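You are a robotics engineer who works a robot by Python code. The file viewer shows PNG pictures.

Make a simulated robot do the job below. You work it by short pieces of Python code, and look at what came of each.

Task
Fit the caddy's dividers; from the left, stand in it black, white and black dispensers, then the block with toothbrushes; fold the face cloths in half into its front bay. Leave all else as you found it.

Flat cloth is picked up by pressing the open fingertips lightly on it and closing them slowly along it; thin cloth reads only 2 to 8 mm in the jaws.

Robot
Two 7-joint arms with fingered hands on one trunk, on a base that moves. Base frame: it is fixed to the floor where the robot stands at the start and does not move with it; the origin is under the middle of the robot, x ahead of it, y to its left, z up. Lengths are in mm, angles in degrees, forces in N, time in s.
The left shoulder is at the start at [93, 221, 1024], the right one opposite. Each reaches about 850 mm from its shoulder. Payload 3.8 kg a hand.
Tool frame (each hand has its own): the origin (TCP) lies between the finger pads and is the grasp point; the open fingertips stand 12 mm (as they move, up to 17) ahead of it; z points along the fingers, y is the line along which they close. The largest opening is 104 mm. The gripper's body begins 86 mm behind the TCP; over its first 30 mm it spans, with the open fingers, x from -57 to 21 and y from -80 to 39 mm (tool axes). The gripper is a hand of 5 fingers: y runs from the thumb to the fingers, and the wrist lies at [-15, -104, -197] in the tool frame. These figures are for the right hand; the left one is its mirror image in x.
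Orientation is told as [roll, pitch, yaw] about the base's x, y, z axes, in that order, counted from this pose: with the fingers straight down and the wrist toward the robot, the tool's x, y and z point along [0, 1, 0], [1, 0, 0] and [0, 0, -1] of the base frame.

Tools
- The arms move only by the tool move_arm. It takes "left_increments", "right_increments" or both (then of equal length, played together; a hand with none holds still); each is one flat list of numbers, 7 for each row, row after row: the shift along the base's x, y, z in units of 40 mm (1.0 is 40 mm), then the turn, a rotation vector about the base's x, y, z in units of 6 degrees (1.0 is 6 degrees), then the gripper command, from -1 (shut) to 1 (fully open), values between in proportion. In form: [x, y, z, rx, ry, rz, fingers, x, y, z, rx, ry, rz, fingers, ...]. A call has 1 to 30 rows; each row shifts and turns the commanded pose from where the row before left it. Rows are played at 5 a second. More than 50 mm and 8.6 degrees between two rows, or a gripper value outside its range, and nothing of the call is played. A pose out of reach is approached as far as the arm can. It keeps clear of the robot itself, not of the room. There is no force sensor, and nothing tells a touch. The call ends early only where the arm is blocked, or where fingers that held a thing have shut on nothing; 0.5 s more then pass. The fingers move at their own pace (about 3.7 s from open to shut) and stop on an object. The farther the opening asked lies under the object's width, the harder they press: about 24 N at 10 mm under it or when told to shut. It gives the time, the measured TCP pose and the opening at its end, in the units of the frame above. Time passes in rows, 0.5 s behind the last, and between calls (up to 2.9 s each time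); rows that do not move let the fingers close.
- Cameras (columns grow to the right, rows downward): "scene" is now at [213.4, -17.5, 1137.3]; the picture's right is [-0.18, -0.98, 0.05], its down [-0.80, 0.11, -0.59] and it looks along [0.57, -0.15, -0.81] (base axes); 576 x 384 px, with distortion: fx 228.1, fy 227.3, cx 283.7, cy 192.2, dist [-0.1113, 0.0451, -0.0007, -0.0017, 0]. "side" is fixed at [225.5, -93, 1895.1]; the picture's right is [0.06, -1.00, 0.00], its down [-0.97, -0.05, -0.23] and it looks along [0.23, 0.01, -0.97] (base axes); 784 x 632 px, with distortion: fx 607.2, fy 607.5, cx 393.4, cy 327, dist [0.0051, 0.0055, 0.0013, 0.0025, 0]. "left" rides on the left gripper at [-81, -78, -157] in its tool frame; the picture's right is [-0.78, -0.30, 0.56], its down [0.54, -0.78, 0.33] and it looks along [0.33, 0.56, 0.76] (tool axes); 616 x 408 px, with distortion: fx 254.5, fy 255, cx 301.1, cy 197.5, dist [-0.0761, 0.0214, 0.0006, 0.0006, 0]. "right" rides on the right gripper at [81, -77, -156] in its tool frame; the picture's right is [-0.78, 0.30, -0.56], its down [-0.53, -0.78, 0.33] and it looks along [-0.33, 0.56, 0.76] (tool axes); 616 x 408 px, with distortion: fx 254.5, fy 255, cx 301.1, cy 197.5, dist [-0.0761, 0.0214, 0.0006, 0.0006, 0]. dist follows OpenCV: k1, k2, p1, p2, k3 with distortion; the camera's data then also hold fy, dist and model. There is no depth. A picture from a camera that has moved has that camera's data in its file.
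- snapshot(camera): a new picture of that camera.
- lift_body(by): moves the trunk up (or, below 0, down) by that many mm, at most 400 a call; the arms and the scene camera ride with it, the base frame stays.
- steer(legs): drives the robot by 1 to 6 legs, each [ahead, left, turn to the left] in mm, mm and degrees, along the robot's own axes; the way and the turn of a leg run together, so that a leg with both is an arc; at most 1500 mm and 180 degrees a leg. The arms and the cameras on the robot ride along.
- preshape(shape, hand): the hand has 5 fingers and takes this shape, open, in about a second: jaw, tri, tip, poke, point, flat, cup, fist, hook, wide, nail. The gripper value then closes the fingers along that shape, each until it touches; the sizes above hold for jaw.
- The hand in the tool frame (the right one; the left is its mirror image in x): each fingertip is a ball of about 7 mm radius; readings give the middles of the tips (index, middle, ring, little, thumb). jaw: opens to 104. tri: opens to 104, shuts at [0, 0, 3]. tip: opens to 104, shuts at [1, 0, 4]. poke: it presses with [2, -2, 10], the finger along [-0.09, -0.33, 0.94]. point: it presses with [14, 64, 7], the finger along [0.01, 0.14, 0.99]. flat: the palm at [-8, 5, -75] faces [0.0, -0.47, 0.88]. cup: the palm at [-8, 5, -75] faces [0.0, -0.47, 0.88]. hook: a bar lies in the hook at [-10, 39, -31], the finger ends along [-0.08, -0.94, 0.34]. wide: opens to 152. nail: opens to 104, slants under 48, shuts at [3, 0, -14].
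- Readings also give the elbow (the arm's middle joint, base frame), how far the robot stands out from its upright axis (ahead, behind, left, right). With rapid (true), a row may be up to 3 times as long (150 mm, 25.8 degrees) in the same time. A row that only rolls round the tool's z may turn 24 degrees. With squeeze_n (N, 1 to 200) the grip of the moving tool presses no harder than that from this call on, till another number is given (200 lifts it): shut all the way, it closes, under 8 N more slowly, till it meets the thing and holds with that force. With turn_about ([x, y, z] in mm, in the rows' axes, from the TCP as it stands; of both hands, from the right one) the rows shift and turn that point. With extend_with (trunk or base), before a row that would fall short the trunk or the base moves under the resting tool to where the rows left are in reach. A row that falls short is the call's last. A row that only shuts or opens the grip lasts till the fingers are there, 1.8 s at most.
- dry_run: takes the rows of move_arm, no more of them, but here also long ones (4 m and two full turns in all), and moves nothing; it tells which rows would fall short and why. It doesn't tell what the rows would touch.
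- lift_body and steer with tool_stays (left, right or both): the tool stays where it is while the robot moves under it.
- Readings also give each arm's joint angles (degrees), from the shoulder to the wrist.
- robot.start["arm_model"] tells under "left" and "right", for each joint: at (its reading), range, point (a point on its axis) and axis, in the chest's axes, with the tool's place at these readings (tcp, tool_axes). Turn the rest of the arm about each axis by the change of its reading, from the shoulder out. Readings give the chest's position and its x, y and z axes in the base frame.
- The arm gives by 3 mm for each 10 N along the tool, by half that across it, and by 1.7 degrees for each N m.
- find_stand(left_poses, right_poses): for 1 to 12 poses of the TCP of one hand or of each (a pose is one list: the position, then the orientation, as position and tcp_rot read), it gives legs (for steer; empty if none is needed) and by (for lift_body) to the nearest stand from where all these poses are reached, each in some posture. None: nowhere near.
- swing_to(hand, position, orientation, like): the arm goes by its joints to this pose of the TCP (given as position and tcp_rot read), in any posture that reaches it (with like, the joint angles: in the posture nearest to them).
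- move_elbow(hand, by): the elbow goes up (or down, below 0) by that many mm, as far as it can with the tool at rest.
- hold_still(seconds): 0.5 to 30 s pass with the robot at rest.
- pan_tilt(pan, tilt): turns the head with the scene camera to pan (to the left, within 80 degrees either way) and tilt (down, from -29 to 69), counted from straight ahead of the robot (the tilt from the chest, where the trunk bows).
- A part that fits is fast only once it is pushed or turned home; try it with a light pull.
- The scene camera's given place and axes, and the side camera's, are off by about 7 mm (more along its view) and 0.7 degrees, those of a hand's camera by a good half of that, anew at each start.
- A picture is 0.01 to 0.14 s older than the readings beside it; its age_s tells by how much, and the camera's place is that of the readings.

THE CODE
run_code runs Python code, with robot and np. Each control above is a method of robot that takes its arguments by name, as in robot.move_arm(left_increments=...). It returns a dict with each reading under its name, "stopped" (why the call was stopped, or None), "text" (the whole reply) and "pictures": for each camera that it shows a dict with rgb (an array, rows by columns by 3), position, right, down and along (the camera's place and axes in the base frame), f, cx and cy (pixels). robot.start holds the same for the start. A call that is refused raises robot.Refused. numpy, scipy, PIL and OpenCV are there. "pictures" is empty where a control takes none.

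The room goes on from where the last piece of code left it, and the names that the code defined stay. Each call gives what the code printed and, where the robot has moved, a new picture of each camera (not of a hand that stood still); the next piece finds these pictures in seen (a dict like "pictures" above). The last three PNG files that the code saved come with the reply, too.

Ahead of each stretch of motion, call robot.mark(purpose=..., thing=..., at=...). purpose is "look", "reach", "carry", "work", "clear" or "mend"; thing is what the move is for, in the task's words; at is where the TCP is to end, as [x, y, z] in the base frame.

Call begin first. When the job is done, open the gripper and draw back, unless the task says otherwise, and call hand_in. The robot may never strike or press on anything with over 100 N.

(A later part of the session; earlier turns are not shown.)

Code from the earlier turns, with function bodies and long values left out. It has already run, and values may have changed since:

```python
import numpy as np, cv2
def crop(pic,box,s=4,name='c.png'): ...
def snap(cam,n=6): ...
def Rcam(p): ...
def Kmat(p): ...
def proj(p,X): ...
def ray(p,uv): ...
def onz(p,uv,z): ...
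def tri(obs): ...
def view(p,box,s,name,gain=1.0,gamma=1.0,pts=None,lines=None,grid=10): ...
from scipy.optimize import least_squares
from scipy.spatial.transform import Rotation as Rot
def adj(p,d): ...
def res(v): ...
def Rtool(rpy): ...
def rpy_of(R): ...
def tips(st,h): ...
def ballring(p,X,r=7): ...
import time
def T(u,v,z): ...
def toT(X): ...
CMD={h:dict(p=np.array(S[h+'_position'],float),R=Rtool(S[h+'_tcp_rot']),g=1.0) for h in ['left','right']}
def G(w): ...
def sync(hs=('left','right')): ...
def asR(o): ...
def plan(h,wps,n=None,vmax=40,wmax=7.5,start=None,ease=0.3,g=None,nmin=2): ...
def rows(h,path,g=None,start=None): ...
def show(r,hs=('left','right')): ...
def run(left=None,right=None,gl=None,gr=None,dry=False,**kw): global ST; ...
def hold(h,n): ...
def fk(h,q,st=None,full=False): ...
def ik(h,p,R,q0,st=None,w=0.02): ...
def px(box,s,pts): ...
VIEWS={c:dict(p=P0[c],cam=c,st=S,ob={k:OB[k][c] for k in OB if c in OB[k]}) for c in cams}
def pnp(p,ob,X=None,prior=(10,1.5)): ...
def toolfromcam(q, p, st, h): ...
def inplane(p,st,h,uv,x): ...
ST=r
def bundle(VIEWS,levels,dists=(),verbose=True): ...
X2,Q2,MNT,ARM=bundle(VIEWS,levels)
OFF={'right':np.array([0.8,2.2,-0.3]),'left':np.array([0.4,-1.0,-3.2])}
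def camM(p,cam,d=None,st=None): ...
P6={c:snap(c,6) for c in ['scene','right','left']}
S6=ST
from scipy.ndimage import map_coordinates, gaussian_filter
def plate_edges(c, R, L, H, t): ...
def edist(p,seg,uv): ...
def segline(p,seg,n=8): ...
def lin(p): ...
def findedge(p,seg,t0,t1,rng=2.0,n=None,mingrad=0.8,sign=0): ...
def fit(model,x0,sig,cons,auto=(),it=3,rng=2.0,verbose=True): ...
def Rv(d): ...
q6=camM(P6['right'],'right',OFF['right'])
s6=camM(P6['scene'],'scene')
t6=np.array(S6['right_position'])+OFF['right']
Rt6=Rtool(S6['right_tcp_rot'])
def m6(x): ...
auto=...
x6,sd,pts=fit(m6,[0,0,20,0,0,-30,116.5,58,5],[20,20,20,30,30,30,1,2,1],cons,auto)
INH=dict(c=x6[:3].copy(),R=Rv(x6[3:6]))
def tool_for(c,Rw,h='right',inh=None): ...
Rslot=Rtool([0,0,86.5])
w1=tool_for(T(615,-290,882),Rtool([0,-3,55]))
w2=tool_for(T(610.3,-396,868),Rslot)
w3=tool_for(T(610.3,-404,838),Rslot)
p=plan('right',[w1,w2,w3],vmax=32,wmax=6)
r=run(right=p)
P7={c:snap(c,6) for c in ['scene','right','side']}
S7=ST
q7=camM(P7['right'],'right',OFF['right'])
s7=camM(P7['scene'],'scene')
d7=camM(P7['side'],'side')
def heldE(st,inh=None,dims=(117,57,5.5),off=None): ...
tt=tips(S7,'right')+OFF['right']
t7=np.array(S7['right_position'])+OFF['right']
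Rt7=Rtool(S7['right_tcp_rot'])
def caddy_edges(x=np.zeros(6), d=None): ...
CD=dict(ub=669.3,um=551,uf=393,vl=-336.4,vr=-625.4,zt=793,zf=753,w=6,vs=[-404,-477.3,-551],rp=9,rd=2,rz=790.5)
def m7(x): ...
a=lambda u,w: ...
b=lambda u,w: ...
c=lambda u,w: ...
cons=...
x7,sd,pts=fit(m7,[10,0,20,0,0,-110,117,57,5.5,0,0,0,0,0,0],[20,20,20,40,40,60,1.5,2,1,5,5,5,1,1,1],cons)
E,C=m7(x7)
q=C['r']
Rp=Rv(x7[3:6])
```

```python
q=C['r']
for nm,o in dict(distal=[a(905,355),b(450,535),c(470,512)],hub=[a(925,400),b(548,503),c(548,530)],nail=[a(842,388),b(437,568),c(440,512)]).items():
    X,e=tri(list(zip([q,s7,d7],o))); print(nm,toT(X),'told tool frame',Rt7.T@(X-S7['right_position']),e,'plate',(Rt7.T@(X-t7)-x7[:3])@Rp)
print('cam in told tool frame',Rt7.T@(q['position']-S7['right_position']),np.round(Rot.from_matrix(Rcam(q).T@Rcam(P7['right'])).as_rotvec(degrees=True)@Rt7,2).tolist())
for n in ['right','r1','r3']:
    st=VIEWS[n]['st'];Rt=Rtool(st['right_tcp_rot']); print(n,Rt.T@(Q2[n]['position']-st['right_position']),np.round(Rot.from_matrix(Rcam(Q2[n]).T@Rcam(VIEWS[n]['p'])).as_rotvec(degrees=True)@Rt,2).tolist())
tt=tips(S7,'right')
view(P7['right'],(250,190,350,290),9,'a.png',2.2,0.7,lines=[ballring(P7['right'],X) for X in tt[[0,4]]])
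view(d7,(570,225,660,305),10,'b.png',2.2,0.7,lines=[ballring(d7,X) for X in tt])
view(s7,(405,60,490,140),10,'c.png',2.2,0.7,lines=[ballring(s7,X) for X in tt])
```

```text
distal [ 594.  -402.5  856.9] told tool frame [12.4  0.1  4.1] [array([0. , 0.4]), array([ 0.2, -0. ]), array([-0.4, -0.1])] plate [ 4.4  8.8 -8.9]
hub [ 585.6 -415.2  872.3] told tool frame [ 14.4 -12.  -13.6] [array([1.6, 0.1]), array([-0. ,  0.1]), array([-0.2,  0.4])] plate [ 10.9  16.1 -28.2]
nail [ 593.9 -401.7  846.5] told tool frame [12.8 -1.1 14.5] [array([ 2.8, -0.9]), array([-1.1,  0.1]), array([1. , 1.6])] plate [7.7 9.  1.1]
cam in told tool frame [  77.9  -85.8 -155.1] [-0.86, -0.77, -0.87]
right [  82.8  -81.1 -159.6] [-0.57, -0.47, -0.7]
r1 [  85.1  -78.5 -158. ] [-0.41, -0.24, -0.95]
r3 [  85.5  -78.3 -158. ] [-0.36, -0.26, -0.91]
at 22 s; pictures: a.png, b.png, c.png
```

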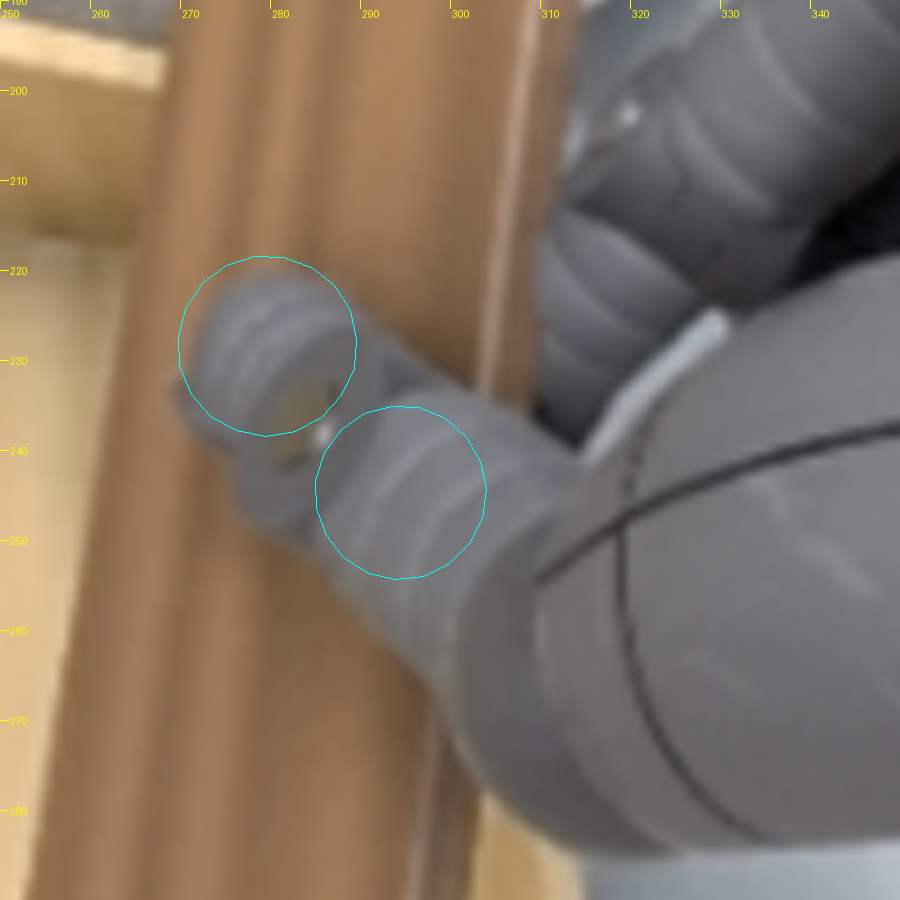

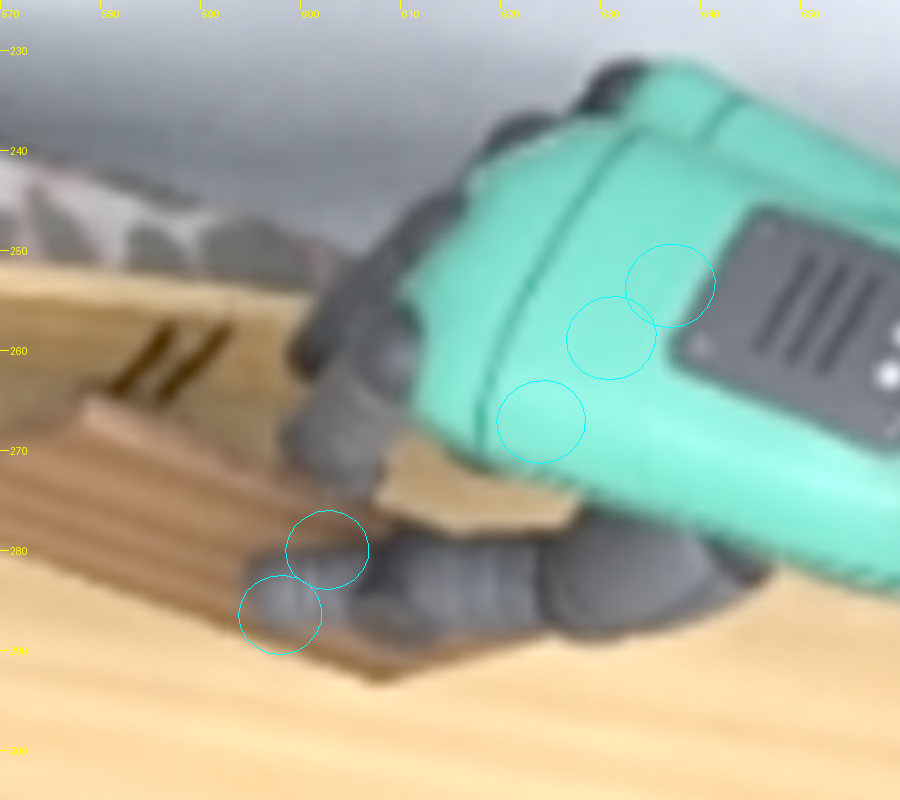

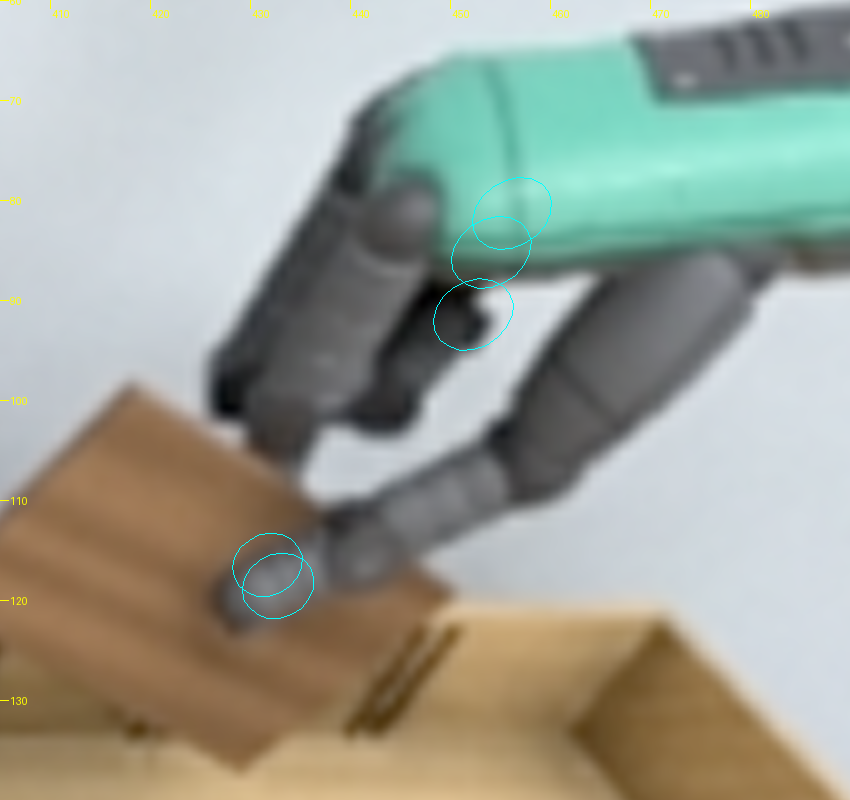

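```python
RCT=np.array([[-0.776,0.296,-0.556],[-0.535,-0.777,0.332],[-0.334,0.555,0.762]]); CN=np.array([81,-77,-156.])
rm=np.array([-0.5,-0.35,-0.85]); cm=Rv(rm)@CN*1.057
MNT['right']=np.r_[RCT@(cm-CN),RCT@rm]; print(MNT['right'],cm)
def m7(x):
    q=camM(P7['right'],'right',x[9:15],S7); t=np.array(S7['right_position'])+x[9:12]; Rt=Rv(x[12:15])@Rt7
    E=plate_edges(t+Rt@x[:3],Rt@Rv(x[3:6]),*x[6:9]); E.update(caddy_edges())
    return E,dict(r=q,s=s7,d=d7)
x7b,sd,pts=fit(m7,list(x7[:9])+[0]*6,[20,20,20,40,40,60,1.5,2,1,10,10,10,1,1,1],cons)
print(np.round(x7b,2).tolist())
INH=dict(c=x7b[:3].copy(),R=Rv(x7b[3:6])); print('tips in plate frame',(np.array(S7['right_fingertips'])[[0,4]]-INH['c'])@INH['R'])
OFF['right']=np.array([4,-3.5,-8.5])
w=tool_for(T(610.3,-404,793+29+20),Rslot); print(w[0],rpy_of(w[1]))
mid=(np.array([585,-440,868.]),Rot.from_matrix(np.array([CMD['right']['R'],w[1]])).mean().as_matrix())
p=plan('right',[mid,w],vmax=30,wmax=6); print(len(p))
r=run(right=p)
print(r['right_fingertips'])
def look(n=6,cs=('scene','right','side')): return {c:snap(c,n) for c in cs}
P8=look(); S8=ST
def cams3(P,st,d=None,h='right'): return dict(r=camM(P[h],h,OFF[h] if d is None else d,st),s=camM(P['scene'],'scene'),d=camM(P['side'],'side'))
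def showall(C,E,br=(150,120,400,370),bs=(370,60,480,180),bd=(530,220,680,345),pts={},keys=None):
    L=lambda c:[segline(C[c],e,12) for k,e in E.items() if keys is None or any(k.startswith(z) for z in keys)]
    view(C['r'],br,1250/(br[2]-br[0]),'a.png',2.0,0.75,grid=20,lines=L('r'),pts=pts.get('r'))
    view(C['s'],bs,1000/(bs[2]-bs[0]),'b.png',2.2,0.7,lines=L('s'),pts=pts.get('s'))
    view(C['d'],bd,1050/(bd[2]-bd[0]),'c.png',2.2,0.7,lines=L('d'),pts=pts.get('d'))
C=cams3(P8,S8); E=heldE(S8,dims=x7b[6:9]); E.update(caddy_edges())
showall(C,E,keys=['near_f','far_f','bot_f','top_b','ribB1','ribM1'])
```

```text
[ -1.3   0.6 -11.2   0.8   0.3  -0.7] [  85.4  -84.1 -163.6]

[14.64, 9.28, 5.41, -14.5, -4.82, -109.98, 114.89, 58.5, -5.36, 7.11, -3.13, -6.82, 0.09, -0.51, -0.06]
tips in plate frame [[13.3 -6.5 -7.9]
 [ 4.   9.1 -9.6]]
[ 567.7 -446.2  859.4] [ -7.9  10.4 -24.7]
22
t 26.5 stopped None base [1.1, 1.5, -0.1] chest [55.4, -0.3, 1035.4]
right [567.5, -445.7, 859.6] [-8.0, 10.4, -24.7] w 1.6 err [-0.2  0.5  0.2] q [-11.1, 123.9, 15.6, 95.9, 93.2, -57.5, 46.9] elb [197.9, -459.1, 1159.8]
[[3.0, -2.0, 1.0], [-9.0, -3.2, -58.9], [-25.3, -3.8, -65.6], [-36.7, -6.2, -70.3], [20.5, 0.6, -3.7]]
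at 27 s; pictures: scene, right, side, a.png, b.png, c.png
```

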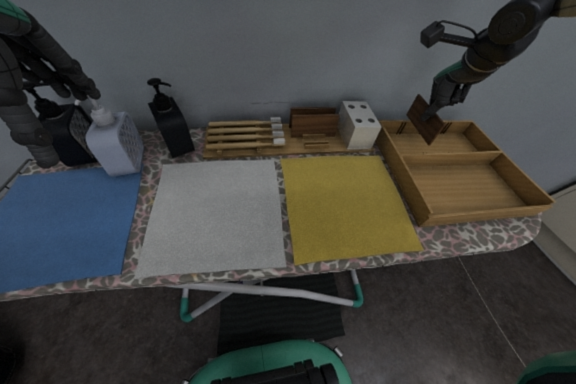

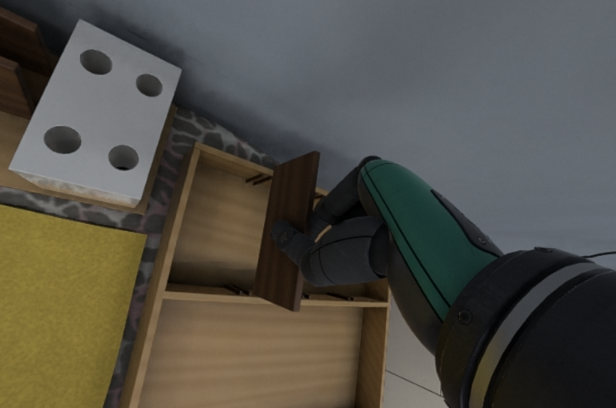

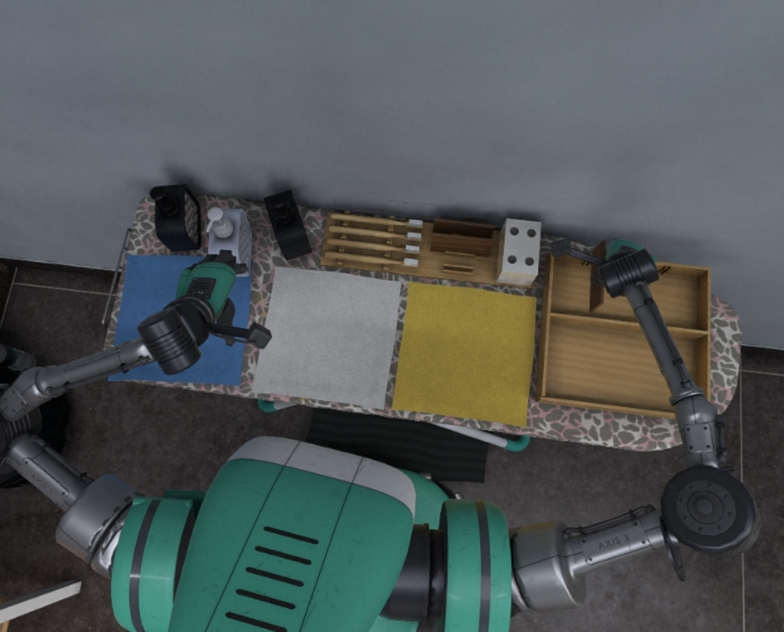

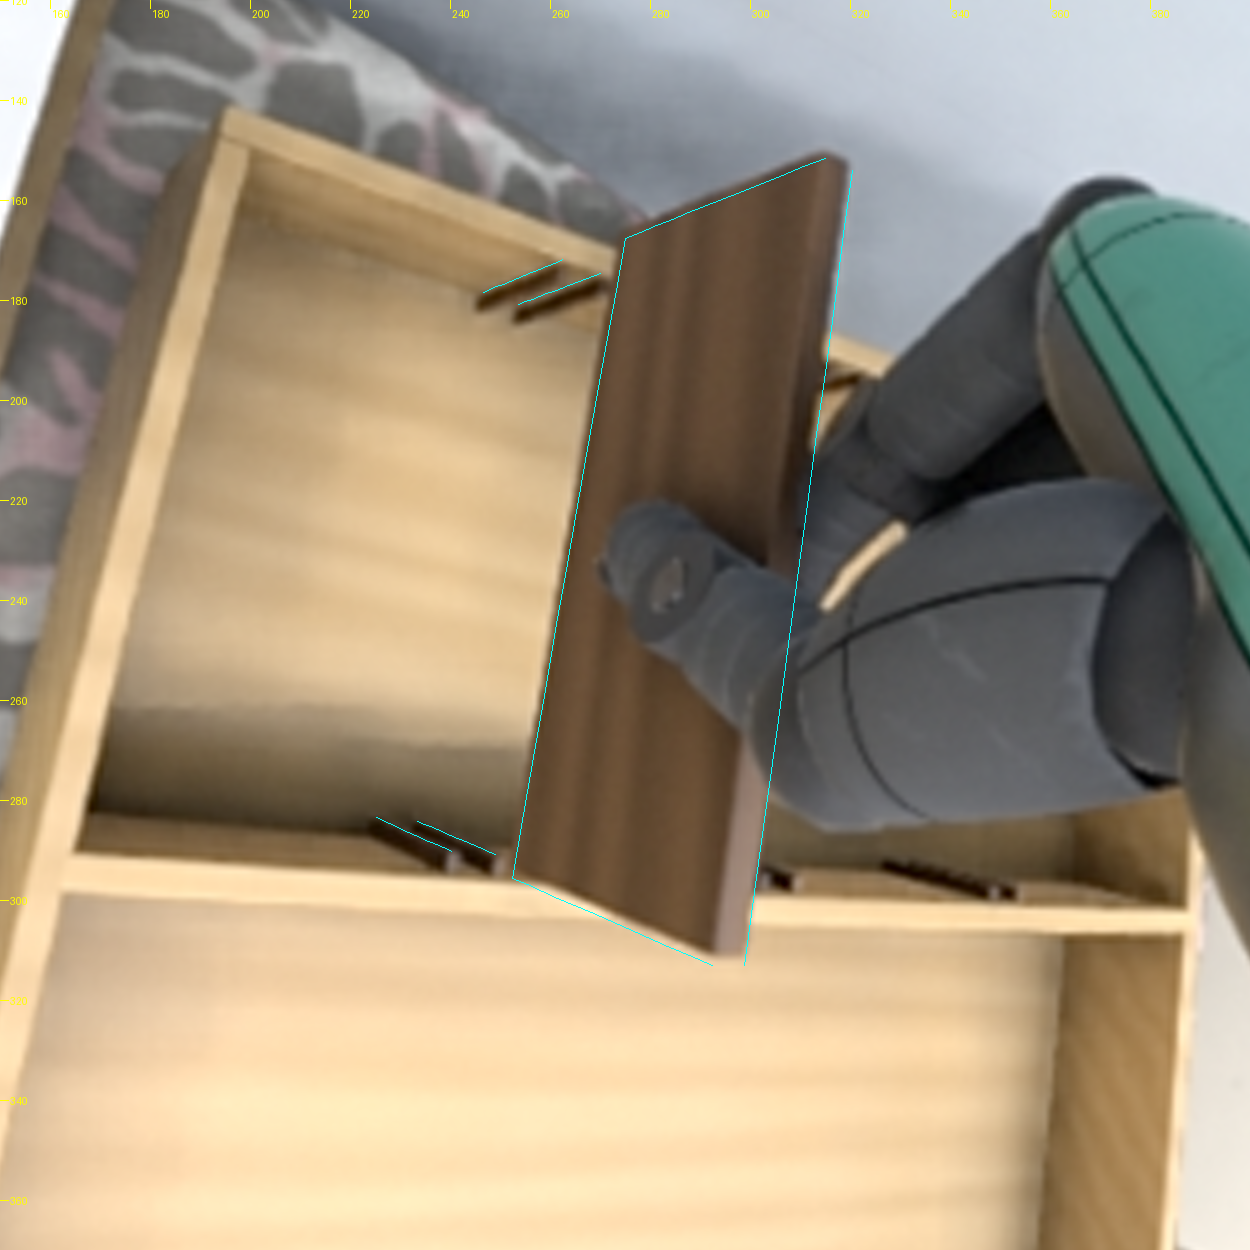

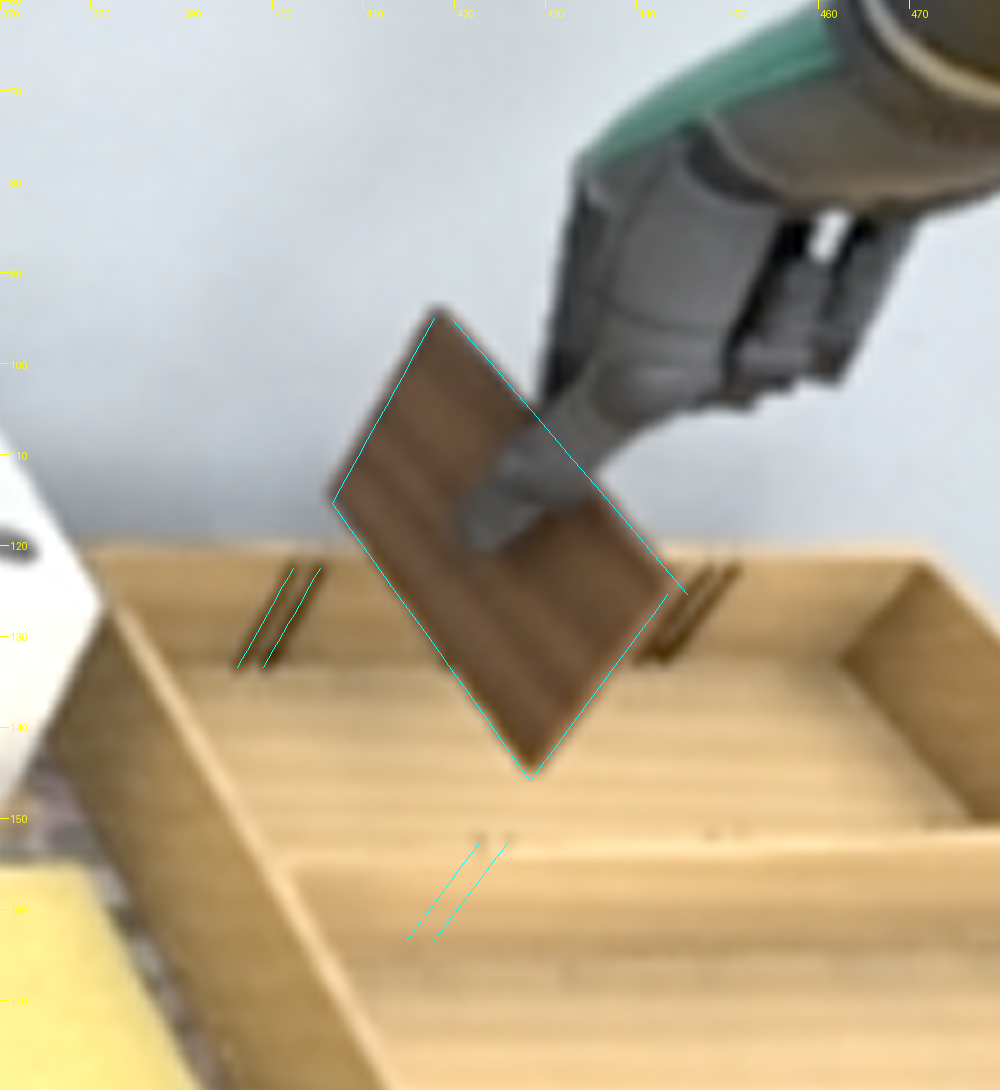

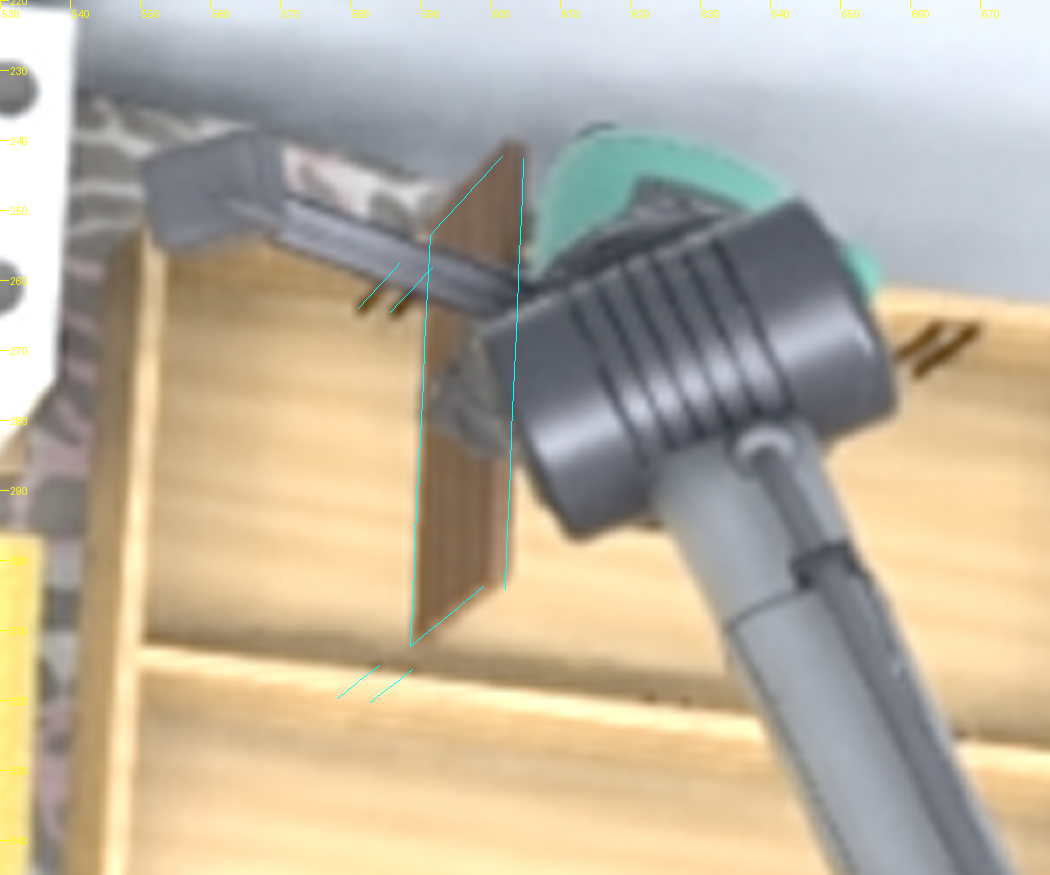

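```python
view(P8['right'],(235,140,335,200),14,'a.png',2.0,0.75,grid=5)
view(P8['right'],(215,270,315,320),14,'b.png',2.0,0.75,grid=5)
view(P7['right'],(180,240,330,380),9,'c.png',2.0,0.75,grid=10)
```

```text
at 27 s; pictures: a.png, b.png, c.png
```

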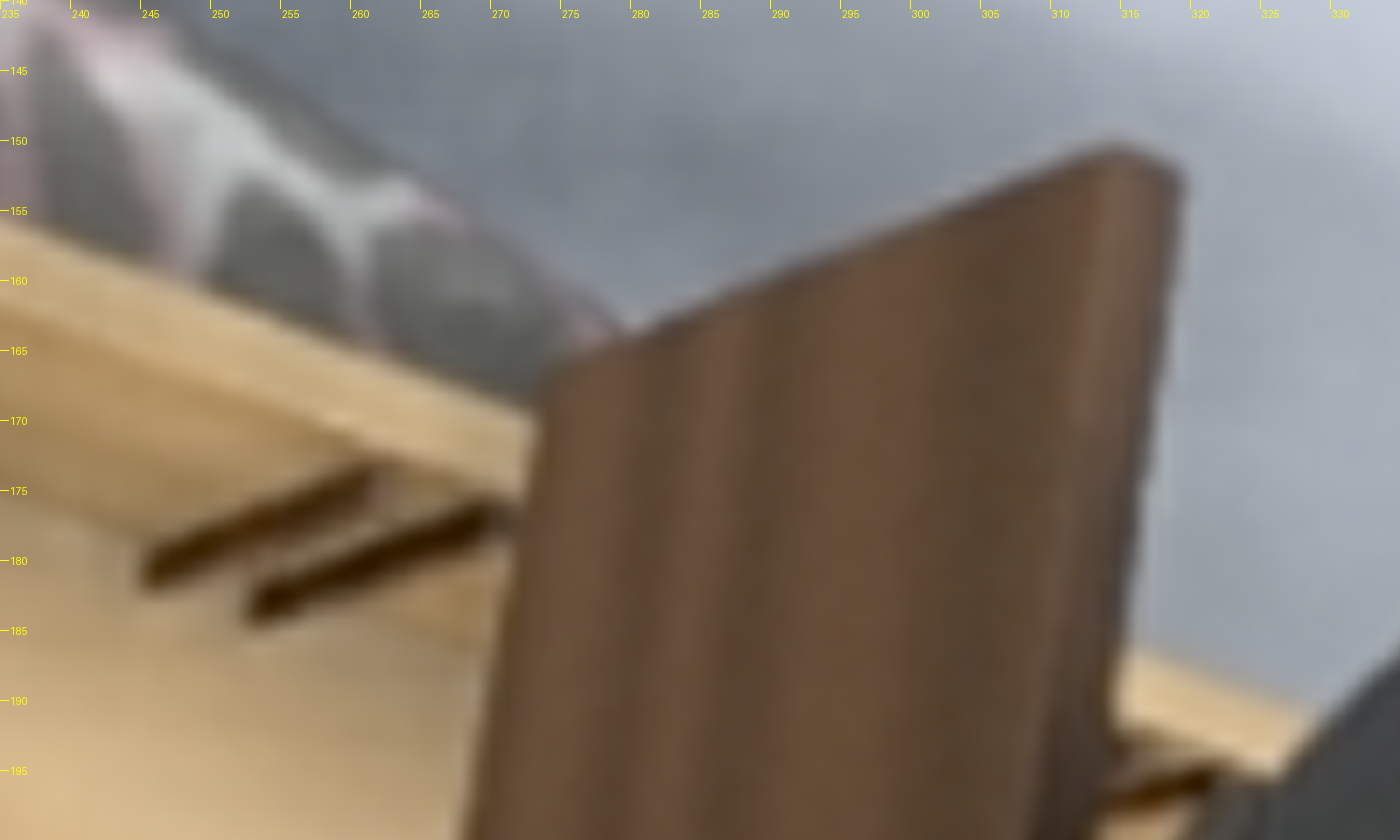

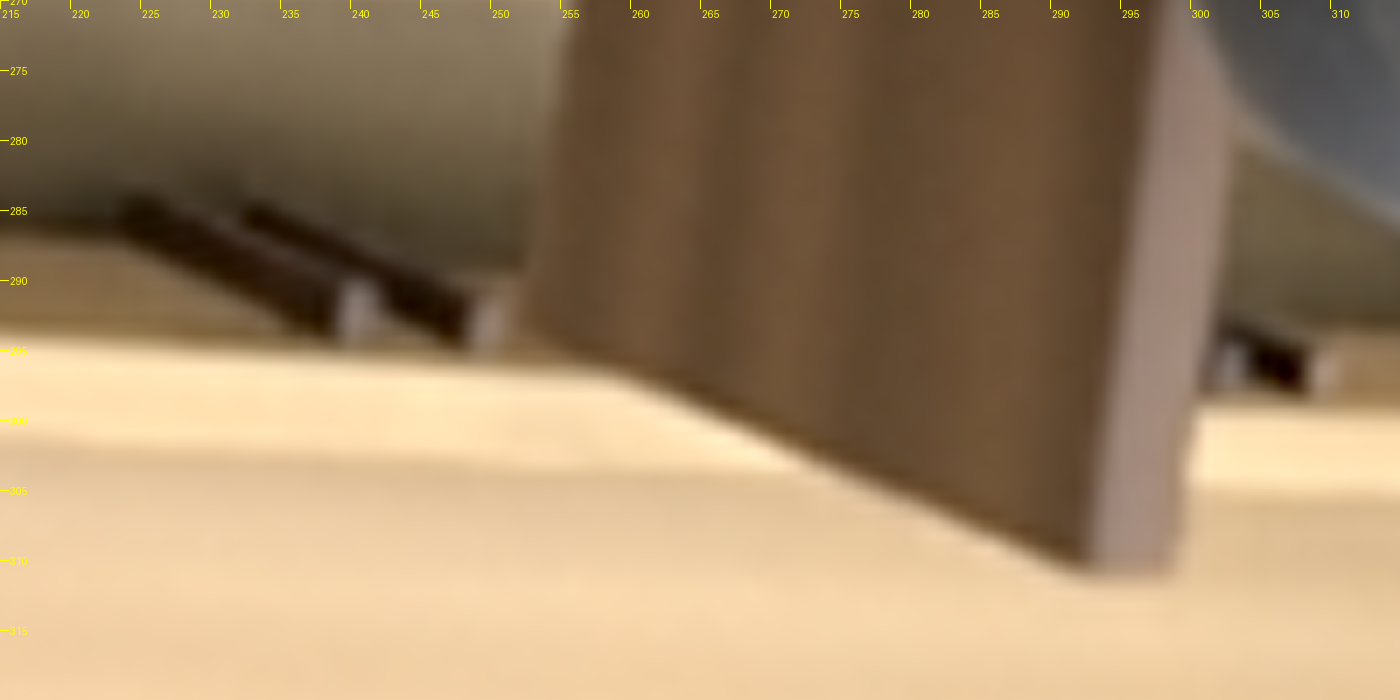

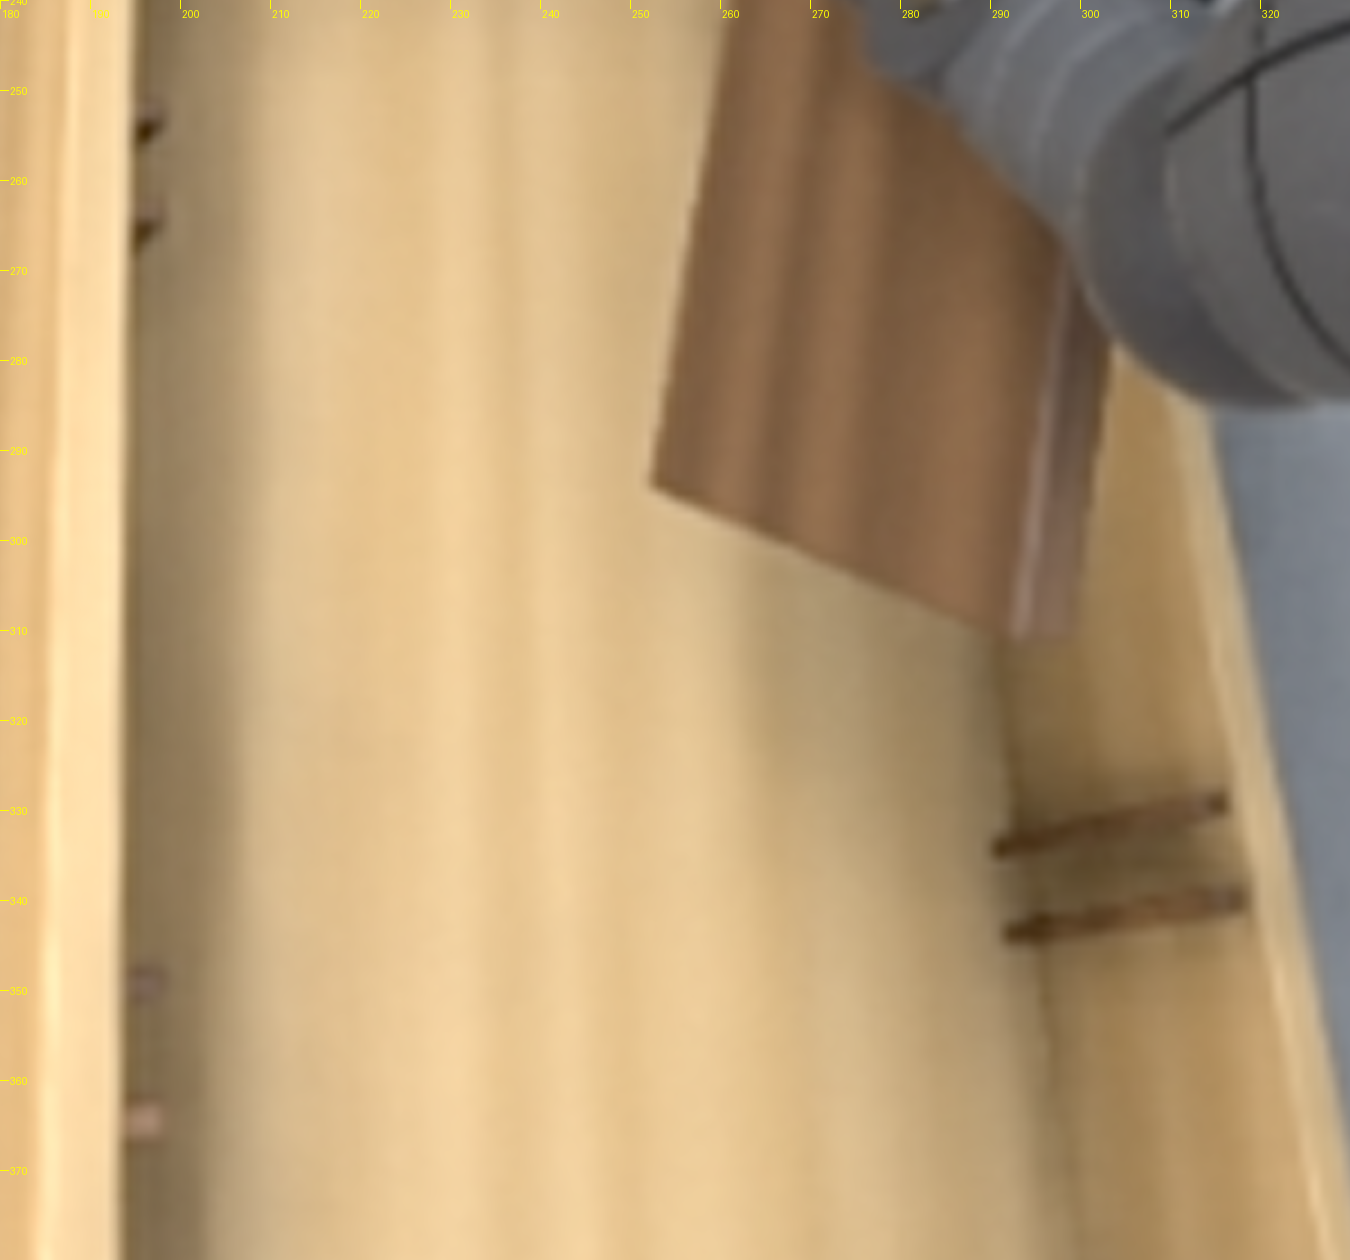

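```python
CK=['ub','um','vl','vr','zt','zf','w','rp','rz']
def CDof(y):
    d=dict(CD); d.update(dict(zip(CK,y[:9]))); d['vs']=list(y[9:12]); return d
def relplate(q,y):  # plate given in the hand camera's frame
    Rc=Rcam(q).T; return q['position']+Rc@y[:3],Rc@Rv(y[3:6])@RPC0
q=camM(P7['right'],'right',x7b[9:15],S7); Rt=Rv(x7b[12:15])@Rt7; t=np.array(S7['right_position'])+x7b[9:12]
RPC0=Rcam(q)@Rt@INH['R']; c0=Rcam(q)@(t+Rt@INH['c']-q['position'])
def m8(x):
    q7_=camM(P7['right'],'right',x[9:15],S7); q8_=camM(P8['right'],'right',x[15:21],S8)
    E={}
    for n,q in(('7',q7_),('8',q8_)):
        for k,e in plate_edges(*relplate(q,x[:6]),*x[6:9]).items(): E[n+k]=e
    E.update(caddy_edges([0,0,0,x[33]],CDof(x[21:33])))
    return E,dict(r7=q7_,r8=q8_,s7=camM(P7['scene'],'scene',x[34:40]),s8=camM(P8['scene'],'scene',x[40:46]),d7=camM(P7['side'],'side',x[46:52]),d8=camM(P8['side'],'side',x[46:52]))
A=np.array
b8=lambda u,w:A((370+u/9.09,60+w/9.09)); c8=lambda u,w:A((530+u/7,220+w/7)); a8=lambda u,w:A((150+u/5,120+w/5))
cons8=[(c+'7',('7'+e[0],e[1]) if isinstance(e,tuple) else '7'+e,uv) for c,e,uv in cons[:13]]
cons8+=[('r7',e,uv) for c,e,uv in cons[13:22]]
ribs=[('r8','M1a',(240.5,292.4)),('r8','M1b',(249.7,293.2)),('r8','M2a',(303,296.1)),('r8','M2b',(309.6,296.6)),('r8','B1a',(262.5,174.1)),('r8','B1b',(271.3,177.1)),
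('r7','M1a',(196.7,252.0)),('r7','M1b',(196.4,263.3)),('r7','M2a',(196,349.3)),('r7','M2b',(195.8,364.4)),('r7','B2a',(314.8,329.2)),('r7','B2b',(317,339.8))]
cons8+=[(c,('rib'+e,0),A(uv)) for c,e,uv in ribs]*3
cons8+=[('r8',('back_in',0),a8(249,150)),('r8',('back_out',0),a8(227,108)),('r8',('mid_b',0),a8(76,852)),('r8',('mid_f',0),a8(63,892)),('r8',('mid_b',1),a8(1188,909)),('r8',('mid_f',1),a8(1184,934)),('r8',('mid_fl',0),a8(92,812)),('r8',('mid_fl',1),a8(1075,870)),
('r8',('ribM3a',0),a8(997,891)),('r8',('ribM3b',0),a8(1020,892)),
('s8',('8bot_f',0),b8(530,772)),('s8',('8bot_f',1),b8(328,494)),('d8',('8bot_f',0),c8(412,641)),('d8',('8top_b',1),c8(526,143))]
for i in '123':
    for n in 'ab': cons8+=[('d7','ribB'+i+n,A([sd_ for sd_ in (px((520,230),6,{0:z})[0] for z in {'1a':[(403,168),(368,208)],'1b':[(432,170),(397,210)],'2a':[(632,190),(594,234)],'2b':[(661,192),(620,237)],'3a':[(868,217),(818,260)],'3b':[(895,219),(845,263)]}[i+n])]))]
auto8=[]
for n in '78':
    auto8+=[('r'+n,n+'bot_f',0.05,0.95),('r'+n,n+'near_f',0.15,0.9),('r'+n,n+'far_f',0.15,0.9),('r'+n,n+'top_b',0.72,0.97),('r'+n,n+'top_b',0.02,0.17)]
    auto8+=[('s'+n,n+'bot_f',0.08,0.92),('s'+n,n+'far_f',0.15,0.85),('s'+n,'back_out',0.75,0.97),('s'+n,'back_out',0.02,0.1),('s'+n,'right_out',0.05,0.9),('s'+n,'left_out',0.1,0.9),('s'+n,'mid_b',0.4,0.95),('d'+n,'left_out',0.3,0.9),('d'+n,'mid_b',0.02,0.5)]
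auto8+=[('r8','8top_f',0.02,0.2),('s8','8near_f',0.15,0.6),('s8','8top_b',0.7,0.95),('d8','8bot_f',0.05,0.4),('d8','8near_f',0.15,0.85),('d7','7bot_f',0.3,0.95),('d7','7far_f',0.15,0.85),('d8','back_out',0.7,0.97),('d8','right_out',0.05,0.9),('d7','back_out',0.02,0.2),
('r8','back_out',0.01,0.22),('r8','back_in',0.01,0.18),('r8','mid_b',0.02,0.18),('r8','mid_b',0.55,0.95),('r8','mid_f',0.02,0.25),('r8','mid_f',0.5,0.95),('r8','left_in',0.03,0.4),('r8','left_in',0.47,0.65),('r8','left_out',0.03,0.65),('r8','right_in',0.45,0.7),
('r7','mid_b',0.02,0.55),('r7','mid_f',0.02,0.55),('r7','left_in',0.17,0.4),('r7','left_in',0.47,0.8),('r7','left_out',0.17,0.8),('r7','back_out',0.4,0.62),('r7','back_in',0.4,0.62)]
x0=np.r_[c0,0,0,0,115,58.4,-5.2,x7b[9:15],5,-4,-7,0,0,0,[CD[k] for k in CK],CD['vs'],0,np.zeros(18)]
sg=np.r_[[10]*3,[5]*3,1.5,1.5,0.6,[6]*3,[1]*3,[6]*3,[1]*3,1.5,1.5,1.5,1.5,1.5,2,0.5,1,2,1.5,1.5,1.5,0.4,[2]*3,[.3]*3,[2]*3,[.3]*3,[2]*3,[.1]*3]
t0=time.time(); x8,sd,pts=fit(m8,x0,sg,cons8,auto8,it=2,rng=1.6); print(time.time()-t0)
print('dims',x8[6:9].round(2).tolist(),'arm7',x8[9:15].round(2).tolist(),'arm8',x8[15:21].round(2).tolist()); print(CDof(x8[21:33].round(2)),x8[33]); print(x8[34:].round(2).tolist())
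E,C=m8(x8); cw,Rw=relplate(C['r8'],x8[:6]); print(toT(cw),np.round(rpy_of(Rw),2).tolist())
for k in ['8bot_f','8bot_b']: print(k,np.round(toT(A(E[k])),2).tolist())
for k in ['ribM1a','ribM1b','ribB1a','ribB1b']: print(k,np.round(toT(E[k][0]),2).tolist())
showall(dict(r=C['r8'],s=C['s8'],d=C['d8']),E,keys=['8','rib','back','mid','left','right'],pts=dict(r=pts['r8'],s=pts['s8'],d=pts['d8']))
```

```text
r7/7bot_f n27 -0.12±0.17; r7/7near_f n8 -0.05±0.13; r7/7far_f n8 0.02±0.09; r7/7top_b n8 -0.08±0.13; r7/7top_b n6 0.22±0.18; s7/7bot_f n5 -0.02±0.29; s7/7far_f n5 0.37±0.05; s7/back_out n4 0.53±0.30; s7/back_out n2 0.12±0.12; s7/right_out n23 0.08±0.11; s7/left_out n21 -0.24±0.16; s7/mid_b n11 0.07±0.22; d7/left_out n22 0.03±0.11; d7/mid_b n18 -0.00±0.08; r8/8bot_f n29 0.00±0.19; r8/8near_f n8 0.10±0.37; r8/8far_f n8 -0.09±0.09; r8/8top_b n9 -0.02±0.18; r8/8top_b n6 -0.14±0.16; s8/8bot_f n7 0.19±0.12; s8/8far_f n4 0.04±0.03; s8/back_out n3 0.61±0.03; s8/back_out n2 0.17±0.18; s8/right_out n14 0.18±0.04; s8/left_out n21 0.11±0.24; s8/mid_b n8 -0.34±0.17; d8/left_out n22 0.03±0.11; d8/mid_b n18 -0.01±0.07; r8/8top_f n8 -0.02±0.00; s8/8near_f n1 -0.95±0.00; s8/8top_b n2 0.16±0.04; d8/8bot_f n5 -0.02±0.06; d7/7bot_f n8 0.04±0.09; d7/7far_f n3 -0.14±0.02; d8/back_out n10 -0.00±0.10; d8/right_out n28 -0.03±0.25; d7/back_out n7 0.03±0.09; r8/back_out n16 -0.13±0.09; r8/back_in n13 -0.02±0.10; r8/mid_b n13 0.14±0.04; r8/mid_b n15 0.11±0.14; r8/mid_f n19 0.02±0.11; r8/mid_f n18 0.11±0.13; r8/left_in n31 0.10±0.10; r8/left_in n18 0.19±0.10; r8/left_out n57 -0.27±0.09; r8/right_in n13 -0.01±0.12; r7/mid_b n48 -0.01±0.09; r7/mid_f n49 0.07±0.12; r7/left_in n14 -0.01±0.09; r7/left_in n32 0.11±0.09; r7/left_out n51 -0.03±0.37; r7/back_out n18 -0.12±0.06; r7/back_in n18 0.14±0.18
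13.936313152313232
dims [116.37, 59.05, -5.48] arm7 [6.71, -4.11, -4.3, -0.09, -0.53, -0.18] arm8 [6.77, -3.37, -4.8, 0.14, -0.05, -0.09]
{'ub': np.float64(670.3), 'um': np.float64(550.88), 'uf': 393, 'vl': np.float64(-335.85), 'vr': np.float64(-625.01), 'zt': np.float64(793.59), 'zf': np.float64(753.39), 'w': np.float64(5.84), 'vs': [np.float64(-405.44), np.float64(-478.13), np.float64(-551.05)], 'rp': np.float64(9.51), 'rd': 2, 'rz': np.float64(792.27)} -0.16426789309909867
[-2.81, 0.69, -6.03, -0.63, -0.26, 0.07, -0.68, 4.21, -0.18, -0.33, -0.1, -0.11, 1.11, -0.75, -1.31, -0.0, -0.01, 0.01]
[ 614.3 -403.9  843.4] [-0.08, -1.02, 86.97]
8bot_f [[556.13, -401.15, 813.81], [672.49, -400.2, 813.97]]
8bot_b [[556.17, -406.63, 813.71], [672.54, -405.68, 813.87]]
ribM1a [553.11, -400.52, 792.27]
ribM1b [553.08, -410.03, 792.27]
ribB1a [668.53, -400.85, 792.27]
ribB1b [668.5, -410.36, 792.27]
at 27 s; pictures: a.png, b.png, c.png
```

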